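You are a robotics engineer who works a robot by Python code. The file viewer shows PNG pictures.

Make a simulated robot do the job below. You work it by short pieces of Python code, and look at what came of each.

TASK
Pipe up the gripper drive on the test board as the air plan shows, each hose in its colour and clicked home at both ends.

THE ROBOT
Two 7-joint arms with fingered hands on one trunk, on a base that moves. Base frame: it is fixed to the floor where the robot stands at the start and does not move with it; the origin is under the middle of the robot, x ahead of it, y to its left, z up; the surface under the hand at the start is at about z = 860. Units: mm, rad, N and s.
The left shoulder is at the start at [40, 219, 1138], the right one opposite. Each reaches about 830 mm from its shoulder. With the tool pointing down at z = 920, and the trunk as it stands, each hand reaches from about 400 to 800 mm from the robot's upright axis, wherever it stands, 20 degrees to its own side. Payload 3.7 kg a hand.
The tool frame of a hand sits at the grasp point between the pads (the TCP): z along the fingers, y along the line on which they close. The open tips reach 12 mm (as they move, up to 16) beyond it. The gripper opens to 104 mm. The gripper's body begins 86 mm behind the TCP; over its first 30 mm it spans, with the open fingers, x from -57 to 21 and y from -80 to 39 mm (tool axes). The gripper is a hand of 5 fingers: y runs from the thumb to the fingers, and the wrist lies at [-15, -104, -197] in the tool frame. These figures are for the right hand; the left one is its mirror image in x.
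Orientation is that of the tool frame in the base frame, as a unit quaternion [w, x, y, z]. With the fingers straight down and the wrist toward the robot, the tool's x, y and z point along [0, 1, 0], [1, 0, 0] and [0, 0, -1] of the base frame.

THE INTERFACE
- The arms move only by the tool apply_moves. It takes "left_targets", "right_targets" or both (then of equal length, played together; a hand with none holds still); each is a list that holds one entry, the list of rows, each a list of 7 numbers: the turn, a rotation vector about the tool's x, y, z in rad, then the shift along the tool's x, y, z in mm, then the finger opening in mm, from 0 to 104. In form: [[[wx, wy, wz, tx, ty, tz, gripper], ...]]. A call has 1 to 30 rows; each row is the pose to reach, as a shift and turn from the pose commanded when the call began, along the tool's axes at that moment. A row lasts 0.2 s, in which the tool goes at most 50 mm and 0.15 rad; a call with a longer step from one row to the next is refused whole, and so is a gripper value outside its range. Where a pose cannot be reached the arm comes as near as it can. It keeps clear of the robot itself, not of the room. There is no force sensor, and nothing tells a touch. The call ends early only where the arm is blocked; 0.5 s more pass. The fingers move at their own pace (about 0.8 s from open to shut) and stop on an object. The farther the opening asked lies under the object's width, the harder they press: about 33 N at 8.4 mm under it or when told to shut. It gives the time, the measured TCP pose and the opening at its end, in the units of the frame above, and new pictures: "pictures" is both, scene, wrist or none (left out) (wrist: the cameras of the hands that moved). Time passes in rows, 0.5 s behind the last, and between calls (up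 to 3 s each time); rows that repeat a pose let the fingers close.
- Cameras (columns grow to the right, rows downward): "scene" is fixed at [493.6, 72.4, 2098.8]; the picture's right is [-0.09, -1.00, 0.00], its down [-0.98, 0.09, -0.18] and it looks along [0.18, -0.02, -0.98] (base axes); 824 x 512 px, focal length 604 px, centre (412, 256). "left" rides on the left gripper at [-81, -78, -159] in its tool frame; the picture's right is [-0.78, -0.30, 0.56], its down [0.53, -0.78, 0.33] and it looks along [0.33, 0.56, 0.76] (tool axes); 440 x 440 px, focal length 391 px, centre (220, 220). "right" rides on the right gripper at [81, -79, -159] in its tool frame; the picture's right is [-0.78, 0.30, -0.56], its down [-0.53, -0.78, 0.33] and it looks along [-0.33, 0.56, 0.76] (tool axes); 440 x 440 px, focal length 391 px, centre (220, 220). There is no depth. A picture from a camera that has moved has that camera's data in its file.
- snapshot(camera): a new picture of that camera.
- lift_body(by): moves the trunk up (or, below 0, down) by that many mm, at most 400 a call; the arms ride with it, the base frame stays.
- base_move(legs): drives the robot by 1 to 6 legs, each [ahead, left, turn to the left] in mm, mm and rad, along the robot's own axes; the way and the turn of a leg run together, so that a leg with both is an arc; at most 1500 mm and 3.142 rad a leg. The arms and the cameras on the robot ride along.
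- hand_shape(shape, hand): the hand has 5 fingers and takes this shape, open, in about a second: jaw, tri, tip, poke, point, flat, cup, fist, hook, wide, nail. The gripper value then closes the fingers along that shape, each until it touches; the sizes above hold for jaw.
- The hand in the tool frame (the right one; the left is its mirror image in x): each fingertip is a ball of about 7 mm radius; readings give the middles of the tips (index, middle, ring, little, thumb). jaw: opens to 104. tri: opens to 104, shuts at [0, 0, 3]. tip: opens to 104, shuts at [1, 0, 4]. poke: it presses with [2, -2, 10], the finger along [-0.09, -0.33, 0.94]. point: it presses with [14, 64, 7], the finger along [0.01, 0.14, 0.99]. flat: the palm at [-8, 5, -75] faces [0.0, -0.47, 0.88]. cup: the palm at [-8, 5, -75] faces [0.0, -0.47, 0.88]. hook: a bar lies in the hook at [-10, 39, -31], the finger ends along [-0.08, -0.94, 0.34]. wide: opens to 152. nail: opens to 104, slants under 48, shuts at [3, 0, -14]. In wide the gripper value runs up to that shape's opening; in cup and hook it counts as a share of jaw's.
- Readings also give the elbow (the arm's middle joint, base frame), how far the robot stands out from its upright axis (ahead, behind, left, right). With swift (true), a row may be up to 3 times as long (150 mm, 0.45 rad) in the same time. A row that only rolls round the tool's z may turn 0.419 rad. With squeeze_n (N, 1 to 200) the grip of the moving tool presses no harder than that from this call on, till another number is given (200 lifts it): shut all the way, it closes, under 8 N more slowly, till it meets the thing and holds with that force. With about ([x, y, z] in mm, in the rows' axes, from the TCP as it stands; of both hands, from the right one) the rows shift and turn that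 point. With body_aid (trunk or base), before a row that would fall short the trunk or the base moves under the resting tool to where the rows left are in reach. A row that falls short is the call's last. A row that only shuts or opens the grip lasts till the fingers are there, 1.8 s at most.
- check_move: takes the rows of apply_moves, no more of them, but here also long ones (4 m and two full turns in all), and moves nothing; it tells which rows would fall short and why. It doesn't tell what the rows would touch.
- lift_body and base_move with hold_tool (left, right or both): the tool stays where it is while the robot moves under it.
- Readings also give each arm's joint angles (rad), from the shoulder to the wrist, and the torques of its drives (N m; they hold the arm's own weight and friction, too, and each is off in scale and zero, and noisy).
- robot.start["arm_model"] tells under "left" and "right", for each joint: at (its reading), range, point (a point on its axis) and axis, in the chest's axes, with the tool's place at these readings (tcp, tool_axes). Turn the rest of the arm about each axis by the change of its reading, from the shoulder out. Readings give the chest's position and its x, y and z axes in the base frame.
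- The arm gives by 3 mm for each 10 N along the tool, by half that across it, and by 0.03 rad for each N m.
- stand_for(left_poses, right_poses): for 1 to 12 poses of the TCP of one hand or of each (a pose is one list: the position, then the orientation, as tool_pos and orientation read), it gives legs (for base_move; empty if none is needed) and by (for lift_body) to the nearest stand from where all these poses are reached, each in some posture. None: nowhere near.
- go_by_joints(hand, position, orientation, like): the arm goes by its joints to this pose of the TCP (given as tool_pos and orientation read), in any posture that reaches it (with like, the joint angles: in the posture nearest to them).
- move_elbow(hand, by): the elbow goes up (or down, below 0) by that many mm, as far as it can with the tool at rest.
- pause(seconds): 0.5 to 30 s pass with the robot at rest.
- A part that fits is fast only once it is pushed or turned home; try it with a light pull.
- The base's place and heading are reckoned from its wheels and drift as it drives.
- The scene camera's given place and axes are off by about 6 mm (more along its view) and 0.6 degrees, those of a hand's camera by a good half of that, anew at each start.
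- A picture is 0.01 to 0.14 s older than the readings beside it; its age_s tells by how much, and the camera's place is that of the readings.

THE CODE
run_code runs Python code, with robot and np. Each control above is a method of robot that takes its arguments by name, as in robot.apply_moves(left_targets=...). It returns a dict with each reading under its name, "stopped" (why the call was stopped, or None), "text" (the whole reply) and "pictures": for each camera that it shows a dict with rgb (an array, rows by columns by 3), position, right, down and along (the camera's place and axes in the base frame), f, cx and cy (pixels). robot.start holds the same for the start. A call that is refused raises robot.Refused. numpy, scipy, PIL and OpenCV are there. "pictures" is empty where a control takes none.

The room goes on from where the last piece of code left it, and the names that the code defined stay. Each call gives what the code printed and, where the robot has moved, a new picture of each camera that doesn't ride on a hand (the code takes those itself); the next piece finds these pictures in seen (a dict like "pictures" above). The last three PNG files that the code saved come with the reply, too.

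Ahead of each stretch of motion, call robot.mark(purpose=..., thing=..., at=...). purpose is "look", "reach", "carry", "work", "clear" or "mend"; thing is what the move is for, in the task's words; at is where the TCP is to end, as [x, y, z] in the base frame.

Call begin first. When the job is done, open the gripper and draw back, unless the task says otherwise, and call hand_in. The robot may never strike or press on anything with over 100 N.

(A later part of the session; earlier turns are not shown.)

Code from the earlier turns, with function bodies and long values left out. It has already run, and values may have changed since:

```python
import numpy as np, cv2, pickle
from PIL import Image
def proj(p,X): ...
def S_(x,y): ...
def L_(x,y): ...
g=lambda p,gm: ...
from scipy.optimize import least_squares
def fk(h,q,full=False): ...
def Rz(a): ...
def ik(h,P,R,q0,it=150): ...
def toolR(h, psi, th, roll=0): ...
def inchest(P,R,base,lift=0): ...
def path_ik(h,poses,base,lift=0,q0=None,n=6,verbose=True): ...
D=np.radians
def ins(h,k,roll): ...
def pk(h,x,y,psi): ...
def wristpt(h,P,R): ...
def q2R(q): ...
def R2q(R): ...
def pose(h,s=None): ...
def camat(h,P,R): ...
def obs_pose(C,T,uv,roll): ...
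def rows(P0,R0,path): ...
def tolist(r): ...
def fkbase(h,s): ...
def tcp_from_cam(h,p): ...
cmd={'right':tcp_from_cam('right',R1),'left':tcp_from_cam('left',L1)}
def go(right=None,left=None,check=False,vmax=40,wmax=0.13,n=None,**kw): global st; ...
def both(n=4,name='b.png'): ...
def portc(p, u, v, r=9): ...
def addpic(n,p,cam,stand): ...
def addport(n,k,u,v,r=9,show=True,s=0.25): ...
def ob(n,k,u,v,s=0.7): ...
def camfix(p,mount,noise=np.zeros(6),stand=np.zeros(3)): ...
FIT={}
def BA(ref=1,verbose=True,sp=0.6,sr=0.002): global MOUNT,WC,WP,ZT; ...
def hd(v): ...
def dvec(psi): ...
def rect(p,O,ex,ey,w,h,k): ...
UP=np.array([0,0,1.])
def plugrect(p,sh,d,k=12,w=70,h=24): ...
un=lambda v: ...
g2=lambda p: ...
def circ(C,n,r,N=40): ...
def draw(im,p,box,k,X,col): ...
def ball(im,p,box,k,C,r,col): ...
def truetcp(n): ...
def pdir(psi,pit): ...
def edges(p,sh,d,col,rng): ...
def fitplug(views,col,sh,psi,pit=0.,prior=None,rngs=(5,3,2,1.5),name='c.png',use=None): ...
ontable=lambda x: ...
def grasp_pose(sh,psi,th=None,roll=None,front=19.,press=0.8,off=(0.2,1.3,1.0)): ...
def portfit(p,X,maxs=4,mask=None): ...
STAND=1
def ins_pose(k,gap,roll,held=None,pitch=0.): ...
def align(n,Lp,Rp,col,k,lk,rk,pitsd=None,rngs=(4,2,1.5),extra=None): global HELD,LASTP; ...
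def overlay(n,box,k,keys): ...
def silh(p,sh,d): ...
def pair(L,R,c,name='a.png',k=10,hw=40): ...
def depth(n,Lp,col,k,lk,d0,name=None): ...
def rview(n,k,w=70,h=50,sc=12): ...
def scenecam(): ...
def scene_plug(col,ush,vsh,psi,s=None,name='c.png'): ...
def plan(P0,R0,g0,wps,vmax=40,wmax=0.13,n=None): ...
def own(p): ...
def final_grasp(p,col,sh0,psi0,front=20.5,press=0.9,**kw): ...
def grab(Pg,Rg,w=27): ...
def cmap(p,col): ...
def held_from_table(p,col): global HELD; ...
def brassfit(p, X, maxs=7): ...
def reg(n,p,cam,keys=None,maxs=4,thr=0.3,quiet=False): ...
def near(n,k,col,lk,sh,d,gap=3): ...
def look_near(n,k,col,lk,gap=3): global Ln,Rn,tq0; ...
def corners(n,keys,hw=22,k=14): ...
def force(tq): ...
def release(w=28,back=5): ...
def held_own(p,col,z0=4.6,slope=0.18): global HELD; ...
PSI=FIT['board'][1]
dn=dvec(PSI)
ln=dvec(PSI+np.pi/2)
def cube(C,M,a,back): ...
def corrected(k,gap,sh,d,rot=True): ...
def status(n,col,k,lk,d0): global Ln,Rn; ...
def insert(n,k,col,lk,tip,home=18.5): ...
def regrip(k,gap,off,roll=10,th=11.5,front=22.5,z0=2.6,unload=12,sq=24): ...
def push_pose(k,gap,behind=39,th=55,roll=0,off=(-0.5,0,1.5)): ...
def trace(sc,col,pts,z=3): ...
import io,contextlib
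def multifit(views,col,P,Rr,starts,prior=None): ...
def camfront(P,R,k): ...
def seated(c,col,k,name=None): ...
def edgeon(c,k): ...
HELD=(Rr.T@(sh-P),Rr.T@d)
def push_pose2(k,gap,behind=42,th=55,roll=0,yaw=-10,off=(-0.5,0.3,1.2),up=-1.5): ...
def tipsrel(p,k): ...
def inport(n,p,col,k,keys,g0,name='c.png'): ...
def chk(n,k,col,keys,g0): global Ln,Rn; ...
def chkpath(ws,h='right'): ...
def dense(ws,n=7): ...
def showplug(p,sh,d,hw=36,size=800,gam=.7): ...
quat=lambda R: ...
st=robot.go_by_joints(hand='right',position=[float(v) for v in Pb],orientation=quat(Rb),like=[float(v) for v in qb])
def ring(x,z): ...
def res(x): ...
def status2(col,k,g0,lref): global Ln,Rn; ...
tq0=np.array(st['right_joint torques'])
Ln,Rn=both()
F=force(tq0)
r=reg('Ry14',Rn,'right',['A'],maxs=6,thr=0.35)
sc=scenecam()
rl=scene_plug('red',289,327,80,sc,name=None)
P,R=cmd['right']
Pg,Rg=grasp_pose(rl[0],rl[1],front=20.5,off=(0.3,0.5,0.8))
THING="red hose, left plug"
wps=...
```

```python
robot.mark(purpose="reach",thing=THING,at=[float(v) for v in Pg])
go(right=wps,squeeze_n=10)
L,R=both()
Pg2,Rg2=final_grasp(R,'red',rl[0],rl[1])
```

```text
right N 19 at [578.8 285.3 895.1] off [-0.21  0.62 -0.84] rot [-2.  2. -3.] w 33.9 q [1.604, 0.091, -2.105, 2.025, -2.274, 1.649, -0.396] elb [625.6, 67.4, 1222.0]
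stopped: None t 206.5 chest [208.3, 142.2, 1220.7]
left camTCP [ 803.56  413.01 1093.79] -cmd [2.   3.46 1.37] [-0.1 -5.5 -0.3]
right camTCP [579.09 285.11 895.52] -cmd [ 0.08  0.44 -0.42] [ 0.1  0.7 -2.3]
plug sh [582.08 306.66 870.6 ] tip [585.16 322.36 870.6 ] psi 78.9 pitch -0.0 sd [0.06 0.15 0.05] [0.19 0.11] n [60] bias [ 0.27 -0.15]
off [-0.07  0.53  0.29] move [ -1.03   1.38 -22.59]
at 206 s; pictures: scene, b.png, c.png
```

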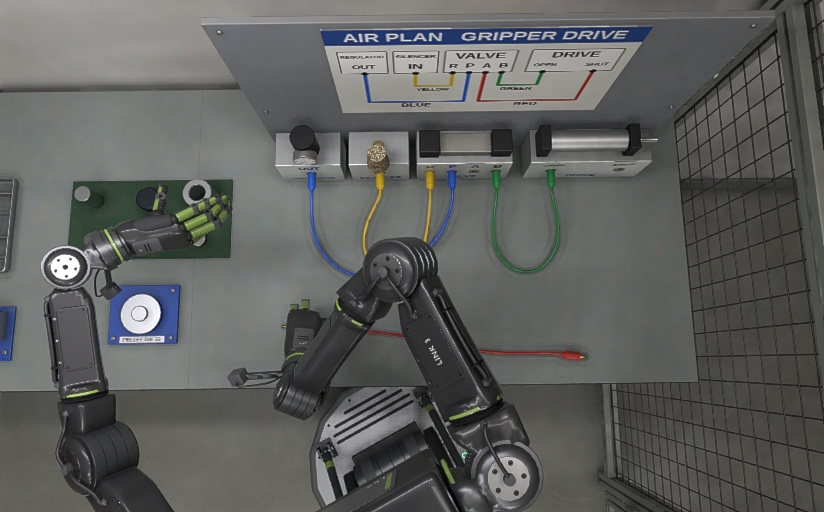

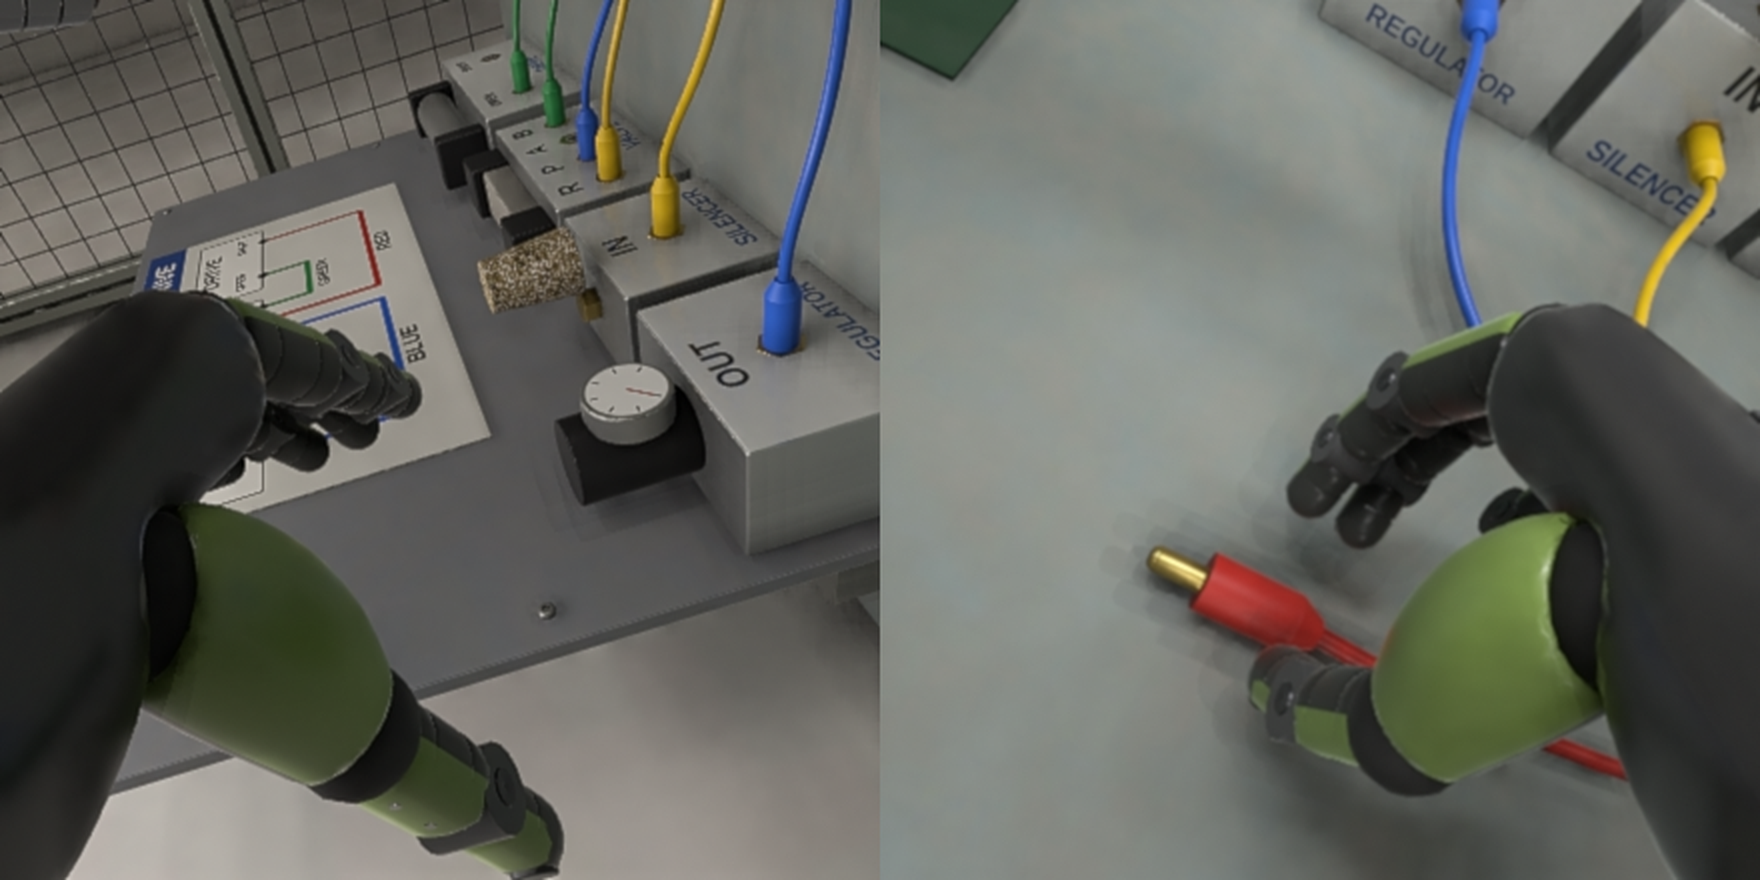

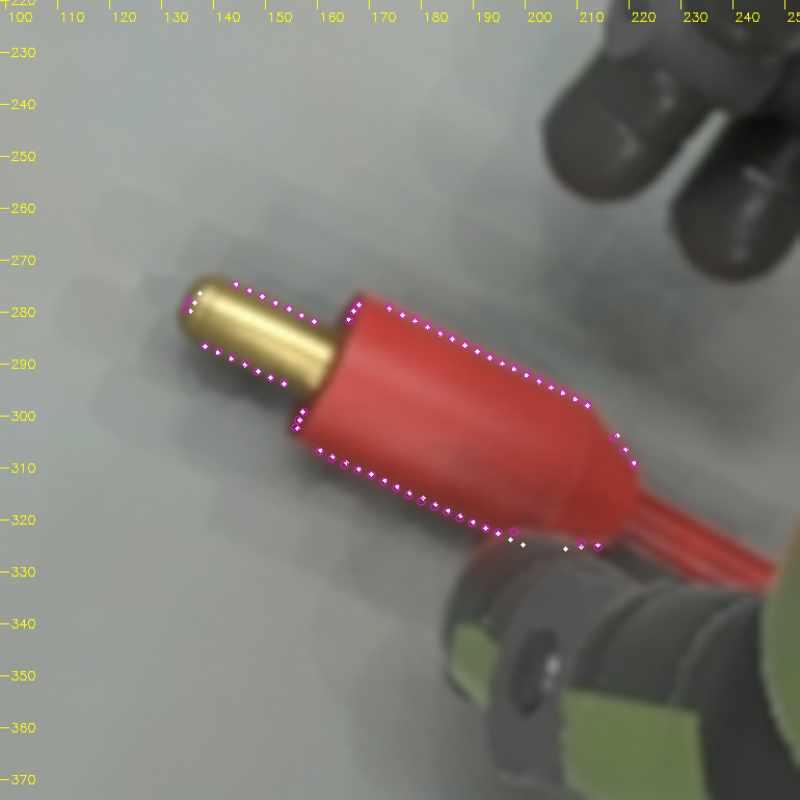

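```python
grab(Pg2,Rg2)
L,R=both();held_from_table(R,'red')
Ps,Rs=ins_pose('A',40,10,pitch=D(2));P,Rc=cmd['right']
print(camfront(Ps+56*dn,Rs,'A'))
wps=[(P+[0,0,8],Rc,0,4),(P+[8,-2,40],Rc,0,14),(np.array([665,190,975.]),toolR('right',D(58),D(10),D(2)),0),(np.array([745,30,985.]),toolR('right',D(28),D(10),D(7)),0),(Ps-14*dn+[0,6,30],Rs,0),(Ps,Rs,0,11)]
go(right=wps,check=True,vmax=34)
```

```text
right N 5 at [577.9 286.6 874.2] off [-0.08  0.54  0.85] rot [-4.  3. -3.] w 28.5 q [1.562, 0.072, -2.143, 1.984, -2.318, 1.625, -0.387] elb [621.0, 74.6, 1211.4]
stopped: None t 207.7 chest [208.1, 142.2, 1220.7]
[[8.7, 20.1, 4.0], [-9.6, 21.0, 4.2], [-25.2, -7.8, -54.6], [-35.5, -8.1, -62.3], [0.2, -21.1, 3.6]]
right N 2 at [577.7 286.7 874.2] off [-0.28  0.64  0.85] rot [-4.  3. -3.] w 13.2 q [1.562, 0.072, -2.143, 1.984, -2.318, 1.627, -0.386] elb [621.0, 74.6, 1211.4]
stopped: None t 209.4 chest [208.2, 142.2, 1220.6]
[[8.8, 11.3, 3.6], [-8.5, 12.0, 4.5], [-24.8, -6.6, -61.9], [-36.2, -7.8, -67.1], [0.1, -15.5, 1.6]]
left camTCP [ 803.51  412.76 1093.8 ] -cmd [1.96 3.22 1.38] [-0.2 -5.4 -0.6]
right camTCP [579.67 287.66 873.62] -cmd [1.69 1.6  0.27] [1.2 4.  0.2]
plug sh [580.38 307.12 870.6 ] tip [583.17 322.88 870.6 ] psi 80.0 pitch -0.0 sd [0.07 0.23 0.05] [0.24 0.11] n [52] bias [ 0.59 -0.03]
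held [19.05 -2.36  6.56] [ 0.98 -0.02  0.17]
46.2142120135357
23 every row is in reach
right fingertips at the last pose, as now bent (base frame): [[794.0, -104.0, 910.0], [776.0, -102.0, 906.0], [748.0, -92.0, 970.0], [737.0, -90.0, 973.0], [787.0, -77.0, 914.0]]
at 209 s; pictures: scene, b.png
```

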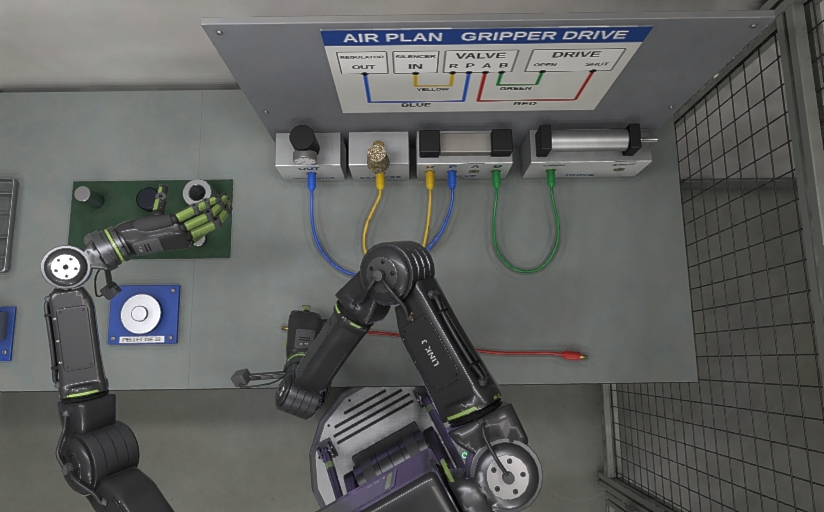

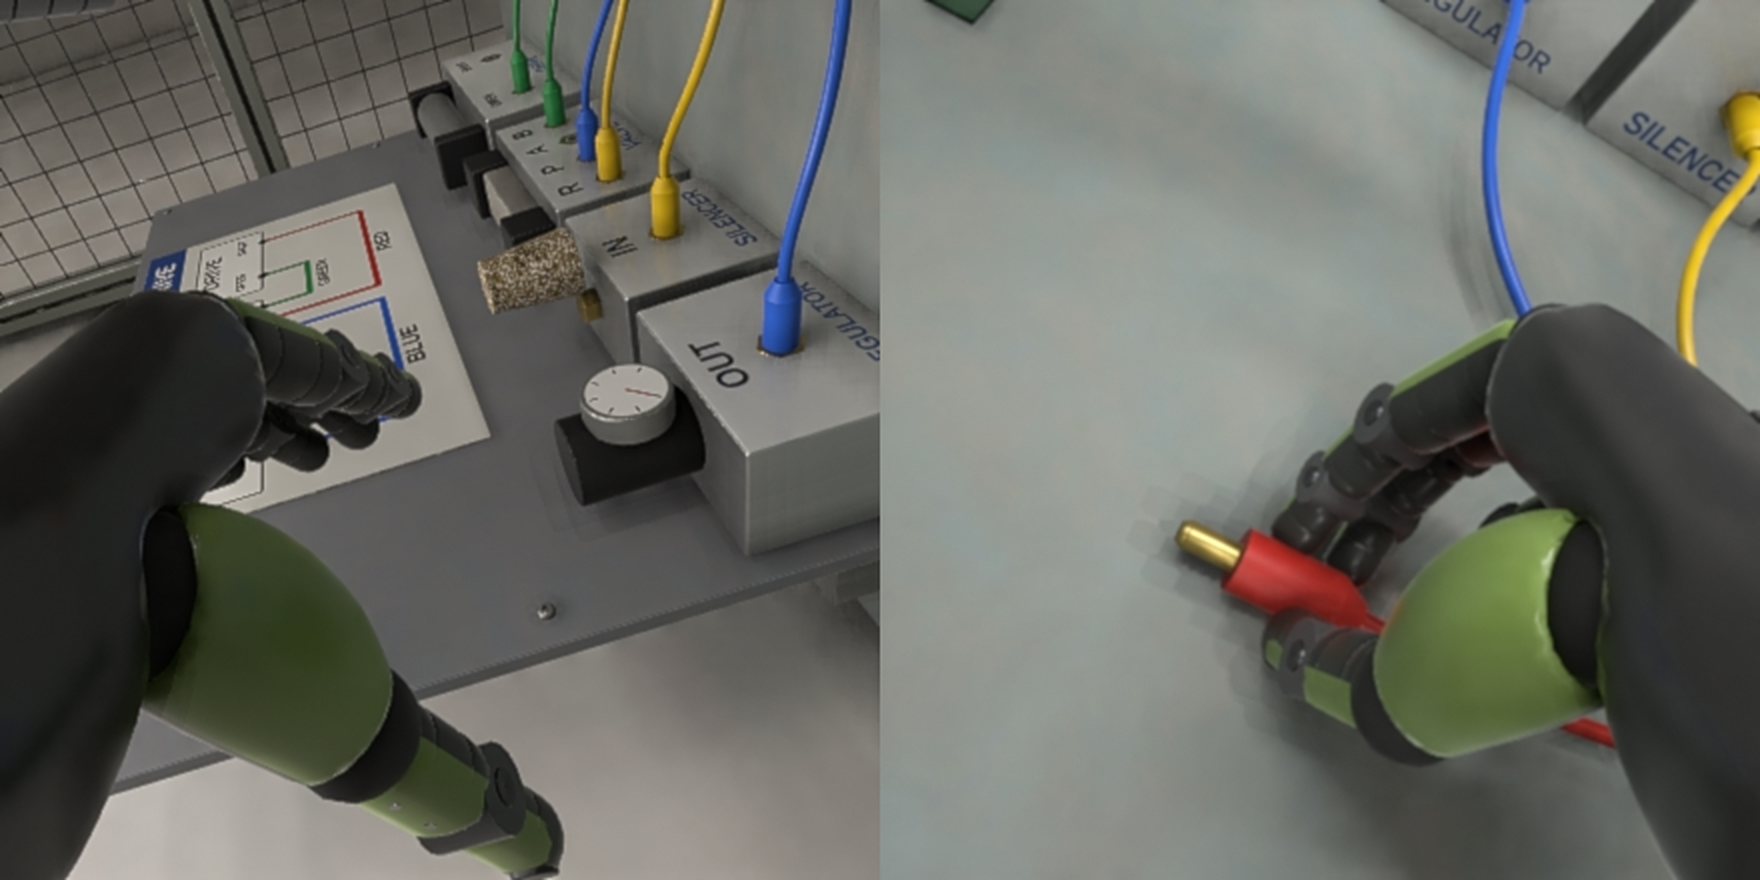

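```python
robot.mark(purpose="carry",thing=THING+" to A",at=[float(v) for v in Ps])
wps=[(P+[0,0,8],Rc,0,4),(P+[10,-2,40],Rc,0,14),(np.array([685,195,980.]),toolR('right',D(56),D(10),D(2)),0),(np.array([765,35,990.]),toolR('right',D(26),D(10),D(7)),0),(Ps-8*dn+[0,5,34],Rs,0),(Ps,Rs,0,11)]
go(right=wps,vmax=32)
L,R=both(5);print(st['right_fingertips'])
```

```text
right N 24 at [785.2 -92.2 912.9] off [-0.4   0.04 -0.98] rot [ 1. -0.  1.] w 12.8 q [1.714, 1.119, -2.091, 1.768, -1.936, 1.55, -0.279] elb [577.9, -242.0, 1235.5]
stopped: None t 215.4 chest [210.1, 139.9, 1221.8]
left camTCP [ 803.77  410.77 1092.85] -cmd [2.21 1.23 0.43] [ 1.1 -2.7  0.3]
right camTCP [784.59 -92.56 913.92] -cmd [-1.   -0.31  0.04] [-1.7 -2.7  5.2]
[[9.0, 10.5, 3.2], [-8.5, 12.0, 4.5], [-25.8, -5.1, -64.7], [-37.4, -5.5, -70.9], [0.0, -14.5, 2.1]]
at 215 s; pictures: scene, b.png
```

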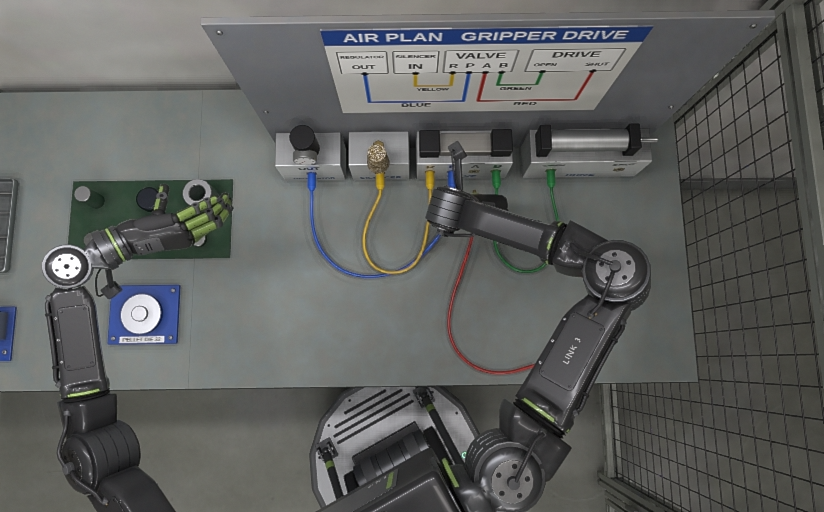

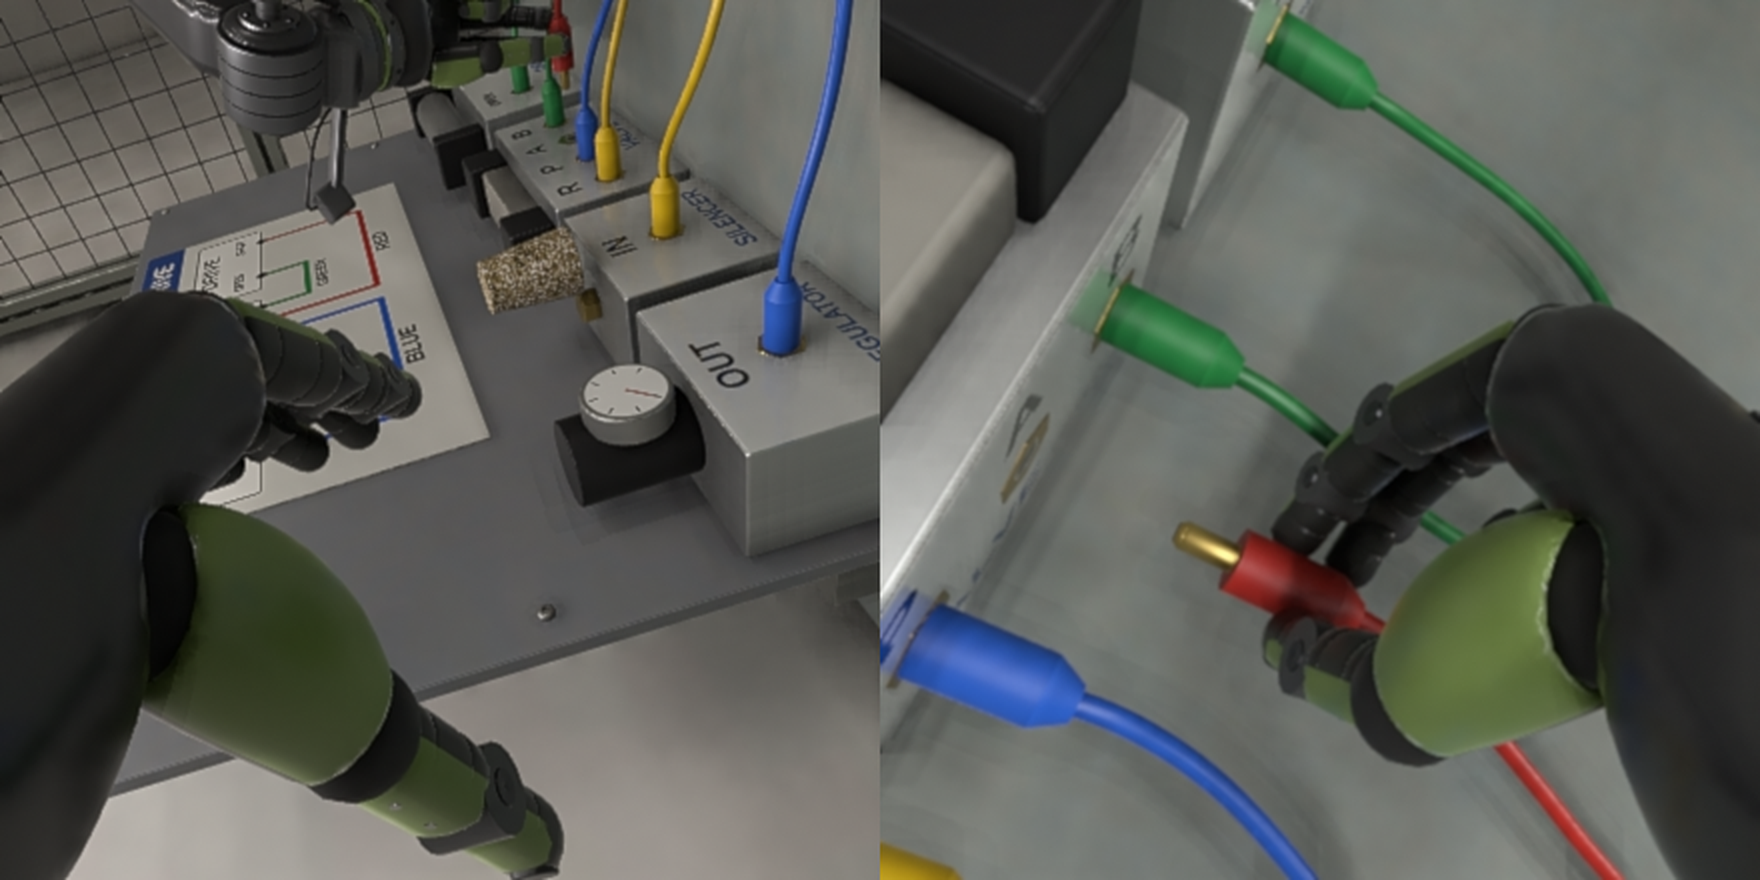

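```python
def reg2(n,p,cam,plugs,base=None):
    p0=camfix(p,MOUNT[cam]) if base is None else base;got=[]
    for k,col in plugs.items():
        ray=un(WP[k]-p0['position'])
        with contextlib.redirect_stdout(io.StringIO()):
            s,ps,pt=fitplug([p0],col,WP[k],PSI,D(2),prior=lambda x:[(x[:3]-WP[k])@ray/.05,(x[4]-D(2))/.025,(x[3]-PSI)/.03],rngs=(3,2,1.5),name=None,use=lambda j,e:silh(p0,WP[k],dn)[2][e[0]] in(0,3))
        uv=proj(p0,s);print(' ',n,k,'shift',(uv-proj(p0,WP[k])).round(2),'mm',np.array([(s-WP[k])@dn,(s-WP[k])@ln,(s-WP[k])[2]]).round(2));got.append((k,uv,0.4))
    sol=least_squares(lambda x:np.r_[x/np.array([.9]*3+[.002]*3),np.ravel([(proj(camfix(p,MOUNT[cam],x),WP[k])-uv)/s for k,uv,s in got])],np.zeros(6),x_scale=[1,1,1,.003,.003,.003])
    addpic(n,p,cam,STAND);FIT[('n',n)]=list(sol.x);WC[n]=camfix(p,MOUNT[cam],sol.x);print(n,'corr',sol.x*[1,1,1,1e3,1e3,1e3],'cost %.1f'%sol.cost);return WC[n]
l=reg2('Lr1',L,'left',{'OUT':'blue','P':'blue','B':'green'});r=reg2('Rr1',R,'right',{'P':'blue','B':'green','OPEN':'green'})
print(brassfit(r,WP['A']))
P,Rr=truetcp('Rr1');d_=Rr@HELD[1]
sh,psi,pit=fitplug([r,l],'red',P+Rr@HELD[0],np.arctan2(d_[1],d_[0]),np.arcsin(d_[2]),rngs=(4,2,1.5));d=pdir(psi,pit);HELD=(Rr.T@(sh-P),Rr.T@d);tip=sh+16*d-WP['A']
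print('held',*HELD,'| tip gap %.1f left %.2f up %.2f | yaw %.1f pitch %.1f'%(-tip@dn,tip@ln,tip[2],np.degrees(psi-PSI),np.degrees(pit)),P-cmd['right'][0])
Image.fromarray(overlay('Lr1',[255,30,325,100],12,['A','B','P','R'])).save('a.png')
```

```text
Lr1 OUT shift [-0.74 -0.38] mm [-0.31 -0.53  0.48]
  Lr1 P shift [-0.65 -0.69] mm [-1.11 -0.67  0.7 ]
  Lr1 B shift [-1.08 -0.46] mm [-1.06 -0.78  1.56]
Lr1 corr [ 0.22 -0.13 -0.24  1.22  0.    1.25] cost 1.0
  Rr1 P shift [2.52 0.84] mm [-1.04 -0.08 -0.14]
  Rr1 B shift [1.71 0.38] mm [-0.83 -0.26  0.01]
  Rr1 OPEN shift [0.98 0.69] mm [-0.72 -0.02 -0.08]
Rr1 corr [ 0.84  0.12 -0.   -0.24 -0.76 -1.02] cost 1.2
(array([ 72.73, 229.34]), np.float64(0.10545976843966309), array([-0.7 , -0.46]))
plug sh [805.81 -91.22 910.93] tip [821.77 -92.38 911.15] psi -4.1 pitch 0.8 sd [0.22 0.07 0.16] [0.31 0.67] n [49, 49] bias [ 0.07 -0.49  0.32 -0.18]
held [18.95 -2.4   7.53] [ 0.98 -0.02  0.2 ] | tip gap 40.0 left 0.23 up -0.65 | yaw 0.5 pitch 0.8 [-0.07 -0.19  0.01]
at 215 s; pictures: c.png, a.png
```

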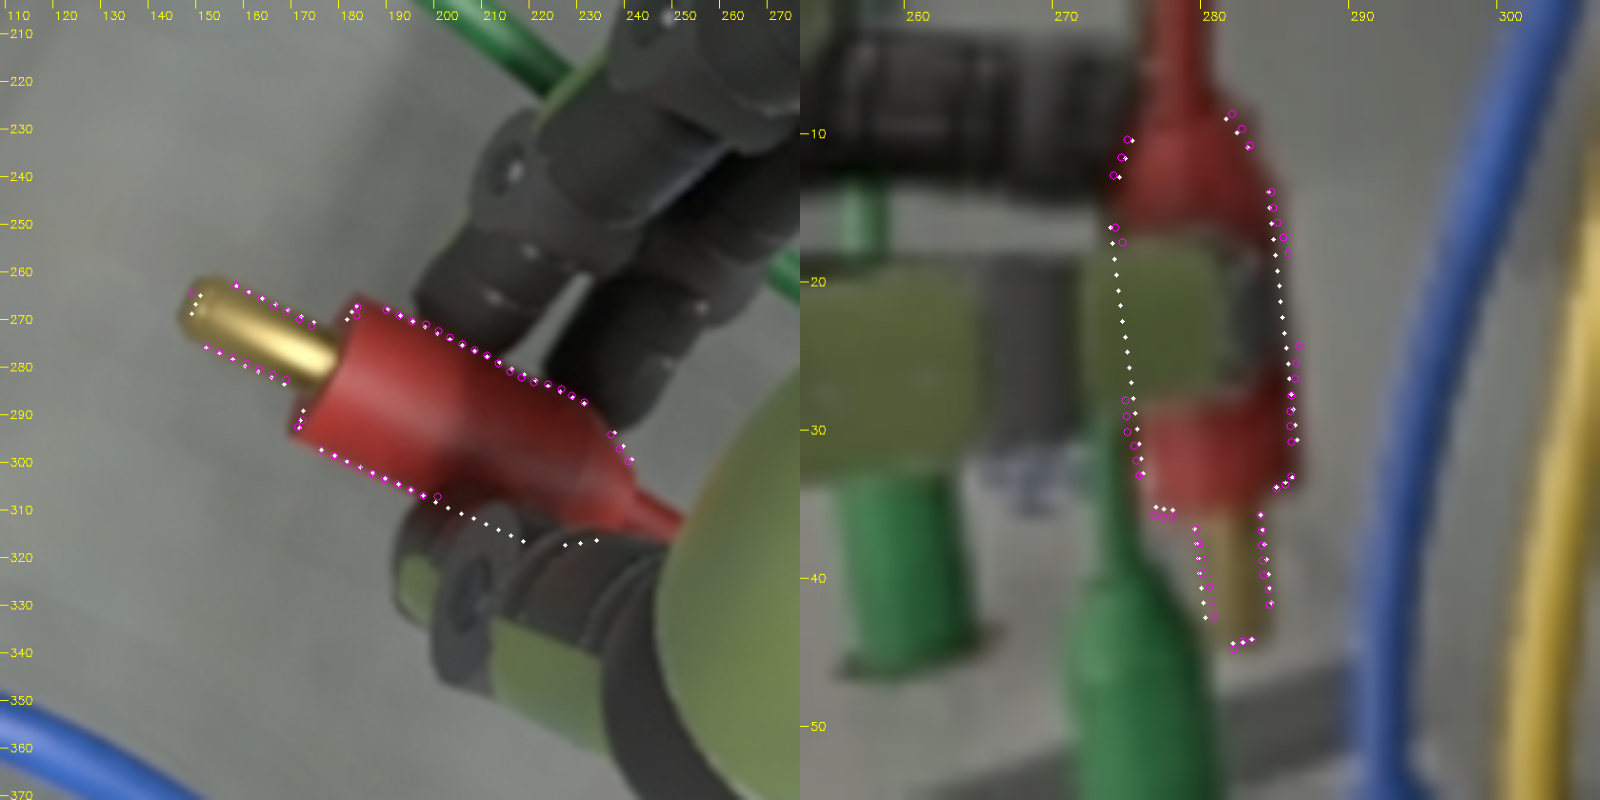

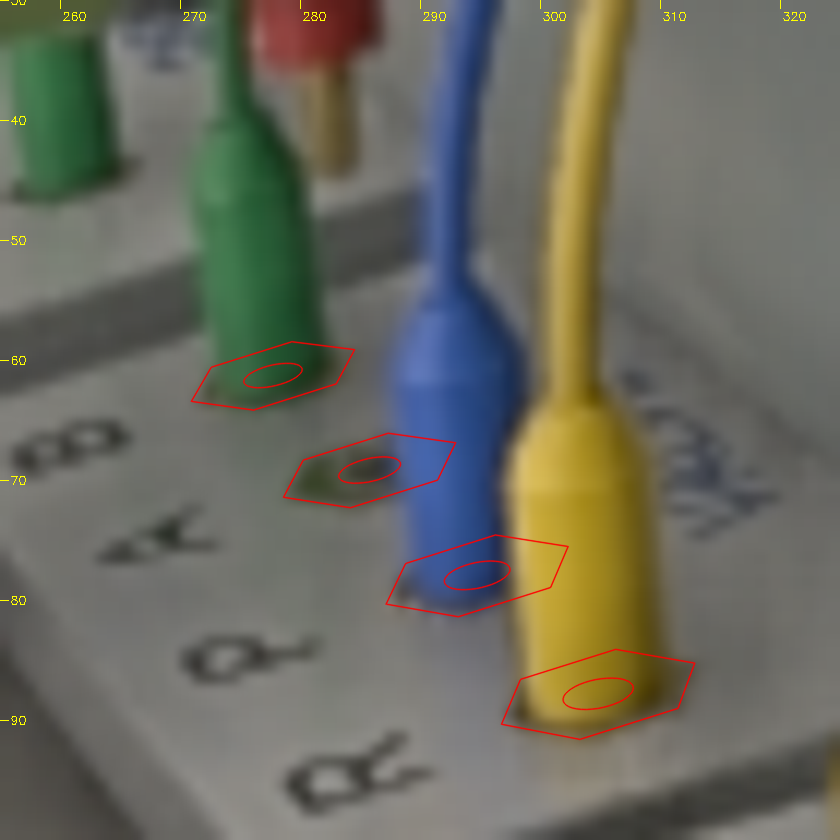

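```python
THING="red hose plug";AIM=pdir(PSI+D(0.3),D(2.0))
def near2(n,k,col,sh,d,lp,rp,gap=3):
    global tq0,Ln,Rn
    P1,R1_=corrected(k,gap,sh,d)
    robot.mark(purpose="work",thing=THING+" into "+k,at=[float(v) for v in P1+(16+gap)*dn])
    go(right=[(P1-12*dn,R1_,0,14),(P1,R1_,0,7)])
    tq0=np.array(st['right_joint torques']);Ln,Rn=both(5)
    l=reg2('L'+n,Ln,'left',lp);r,P,R=own(Rn);d=R@HELD[1]
    for q,cl in rp.items(): seated(r,cl,q)
    sh,psi,pit=fitplug([r,l],col,P+R@HELD[0],np.arctan2(d[1],d[0]),np.arcsin(d[2]),rngs=(3,2,1.5));d=pdir(psi,pit);tip=sh+16*d-WP[k]
    print('held',R.T@(sh-P),'| tip gap %.1f left %.2f up %.2f | yaw %.1f pitch %.1f'%(-tip@dn,tip@ln,tip[2],np.degrees(psi-PSI),np.degrees(pit)),'tcp-cmd',P-cmd['right'][0])
    t_=P+R@(HELD[0]+16*HELD[1])-WP[k];print('dead reckoned %.1f %.2f %.2f'%(-t_@dn,t_@ln,t_[2]))
    Image.fromarray(rview('L'+n,k,w=80,h=40,sc=14)).save('a.png');return tip
tip=near2('r2','A','red',sh,d,{'OUT':'blue','P':'blue'},{'P':'blue','B':'green','OPEN':'green'})
```

```text
right N 5 at [821.7 -95.8 913. ] off [-0.66 -0.47 -0.76] rot [ 0.  1. -2.] w 12.8 q [1.693, 1.065, -2.073, 1.618, -1.929, 1.506, -0.356] elb [586.1, -227.4, 1231.2]
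stopped: None t 216.7 chest [210.2, 139.8, 1221.8]
left camTCP [ 803.73  410.54 1092.95] -cmd [2.18 1.   0.52] [ 1.2 -2.8  0.1]
right camTCP [821.76 -96.5  913.81] -cmd [-0.6  -1.16  0.05] [ 3.   0.5 -1.3]
  Lr2 OUT shift [-0.74 -0.58] mm [-0.46 -0.63  0.43]
  Lr2 P shift [-0.93 -0.72] mm [-1.22 -0.83  1.08]
Lr2 corr [ 0.3  -0.   -0.24  1.07 -0.04  1.25] cost 0.7
plug sh [865.46 -50.99 911.9 ] tip [881.4  -52.27 912.47] psi -4.6 pitch 2.1 sd [0.42 0.09 0.1 ] [0.23 1.13] n [40] bias [0.47 0.  ]
P seated seen at fwd 0.27 left 0.12
plug sh [ 858.17 -140.06  911.89] tip [ 874.14 -140.84  912.48] psi -2.8 pitch 2.1 sd [0.58 0.11 0.1 ] [0.66 1.14] n [37] bias [-0.08  0.  ]
B seated seen at fwd 0.16 left 0.57
plug sh [ 848.7  -251.08  911.89] tip [ 864.65 -252.19  912.43] psi -4.0 pitch 1.9 sd [0.52 0.17 0.1 ] [1.27 1.14] n [40] bias [-0.21  0.  ]
OPEN seated seen at fwd -0.35 left 1.58
plug sh [843.04 -95.08 911.13] tip [858.98 -96.38 911.64] psi -4.6 pitch 1.8 sd [0.13 0.07 0.16] [0.35 0.76] n [47, 47] bias [ 0.19 -0.27  0.65  0.07]
held [19.96 -2.59  7.43] | tip gap 2.5 left -0.76 up -0.15 | yaw -0.0 pitch 1.8 tcp-cmd [-0.63 -0.82 -0.36]
dead reckoned 3.5 -0.88 -0.53
at 217 s; pictures: scene, b.png, c.png, a.png
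```

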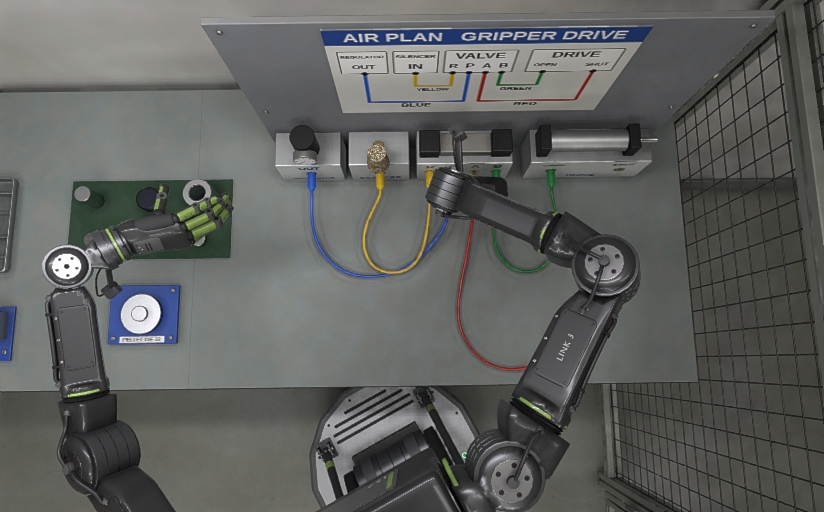

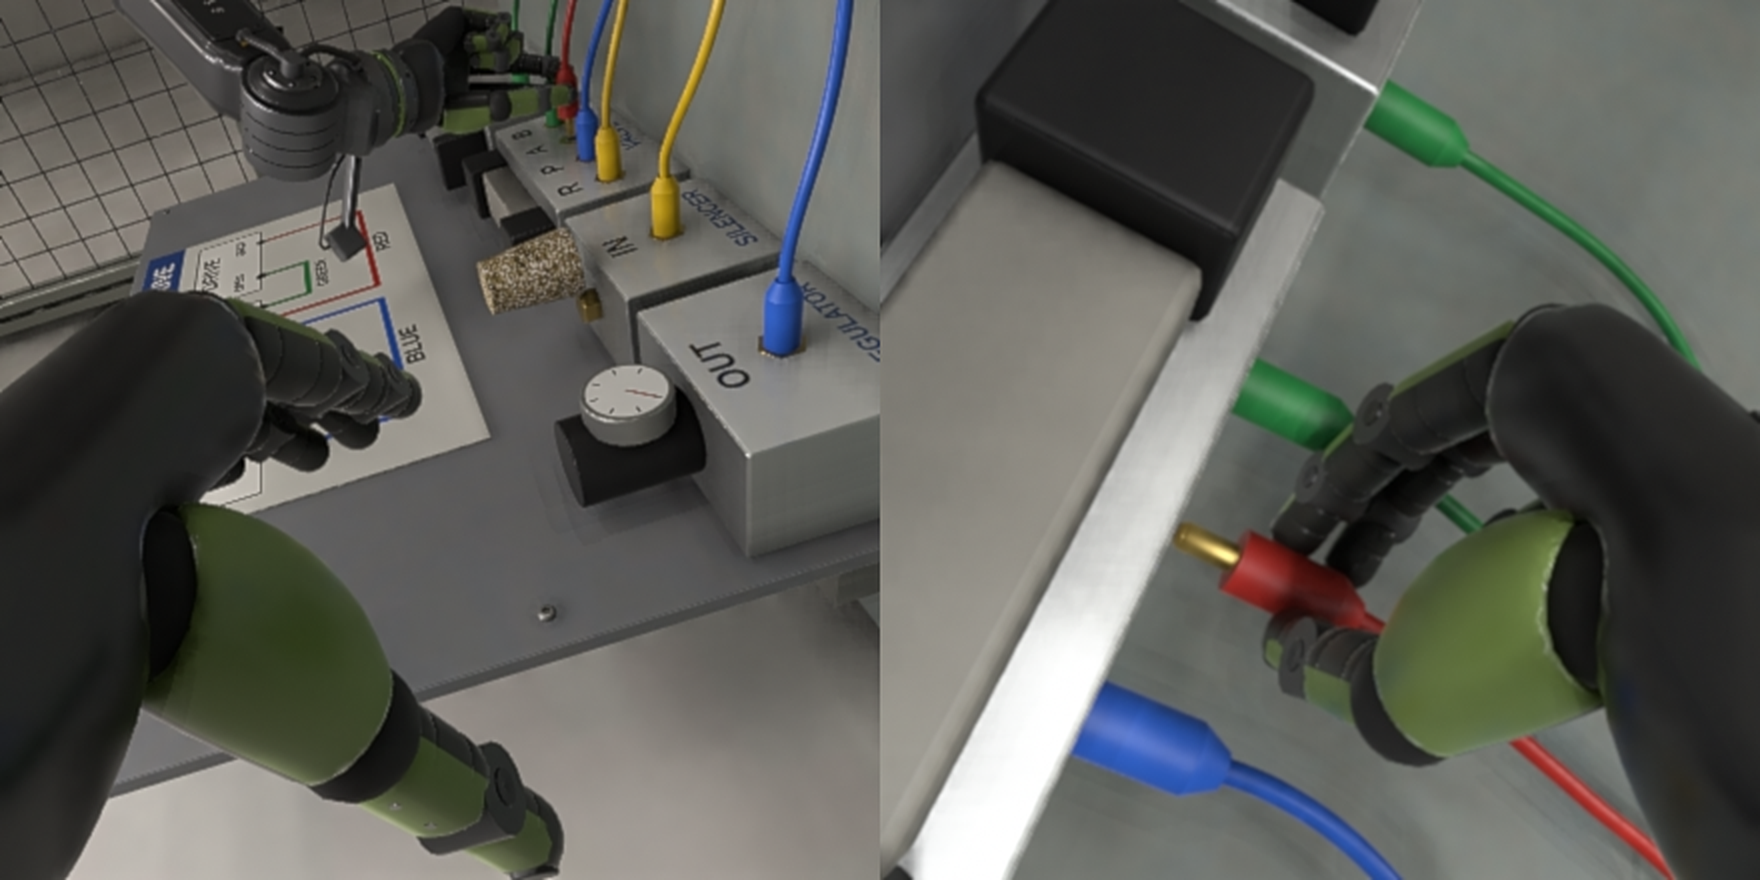

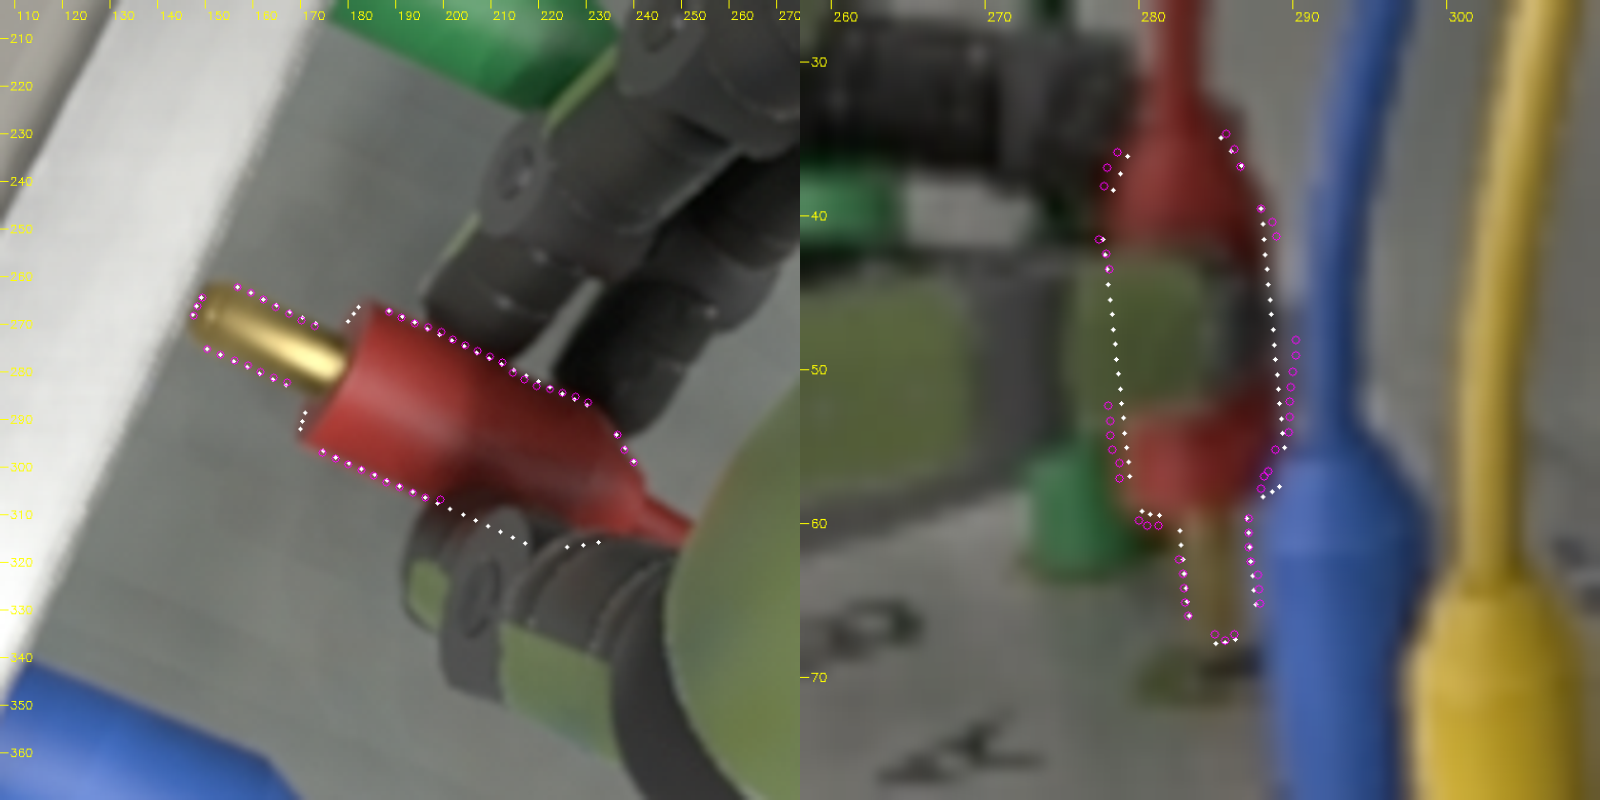

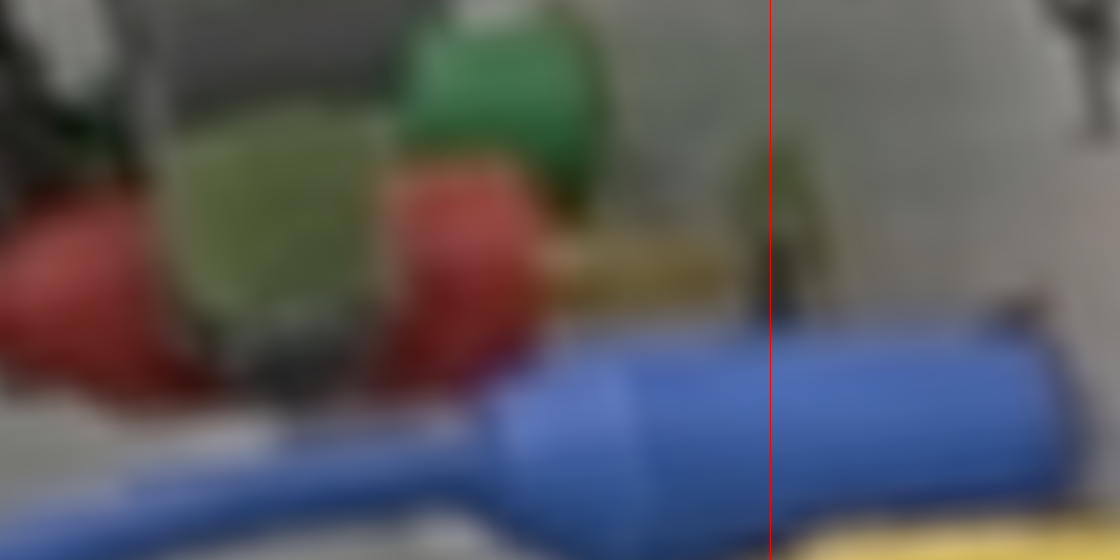

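```python
P,R=cmd['right'];cc=0.9*ln
go(right=[(P+cc+0.5*dn,R,0,1.5),(P+cc+11*dn,R,0,3)])
def status3(n,col,k,g0,lp):
    global Ln,Rn
    Ln,Rn=both(4);F=force(tq0);c,P,R=own(Rn);l=reg2('L'+n,Ln,'left',lp)
    print('tips',st['right_fingertips'][0],st['right_fingertips'][1],st['right_fingertips'][4],'F',F.round(1),'TCP to face %.1f'%((WP[k]-P)@dn),'cam front %.1f'%camfront(P,R,k))
    Image.fromarray(np.hstack([showplug(l,WP[k]-g0*dn,pdir(PSI,D(1)),hw=50),showplug(c,WP[k]-g0*dn,pdir(PSI,D(1)),hw=50)])).save('a.png');return F
F=status3('r3','red','A',10.5,{'OUT':'blue','P':'blue'})
```

```text
right N 6 at [830.8 -95.8 913.7] off [-2.6  -0.48 -0.06] rot [0. 7. 0.] w 12.7 q [1.682, 1.04, -2.066, 1.562, -1.916, 1.496, -0.387] elb [592.5, -223.1, 1230.7]
stopped: None t 218.2 chest [206.9, 138.9, 1221.0]
left camTCP [ 803.4   410.92 1093.08] -cmd [1.84 1.38 0.65] [ 2.6 -6.  -0.7]
right camTCP [831.93 -96.81 914.34] -cmd [-1.47 -1.49  0.58] [-1.3  3.5 -2.9]
  Lr3 OUT shift [-0.5   0.36] mm [ 0.28 -0.04  0.48]
  Lr3 P shift [-1.47  0.07] mm [-0.31 -0.74  2.1 ]
Lr3 corr [ 0.02 -0.52 -0.21  2.14  0.03  0.3 ] cost 2.2
tips [9.0, 10.5, 3.2] [-8.5, 12.0, 4.5] [-1.2, -14.5, 2.2] F [ 6.4  0.9 -0.1] TCP to face 30.1 cam front 33.2
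at 218 s; pictures: scene, b.png, a.png
```

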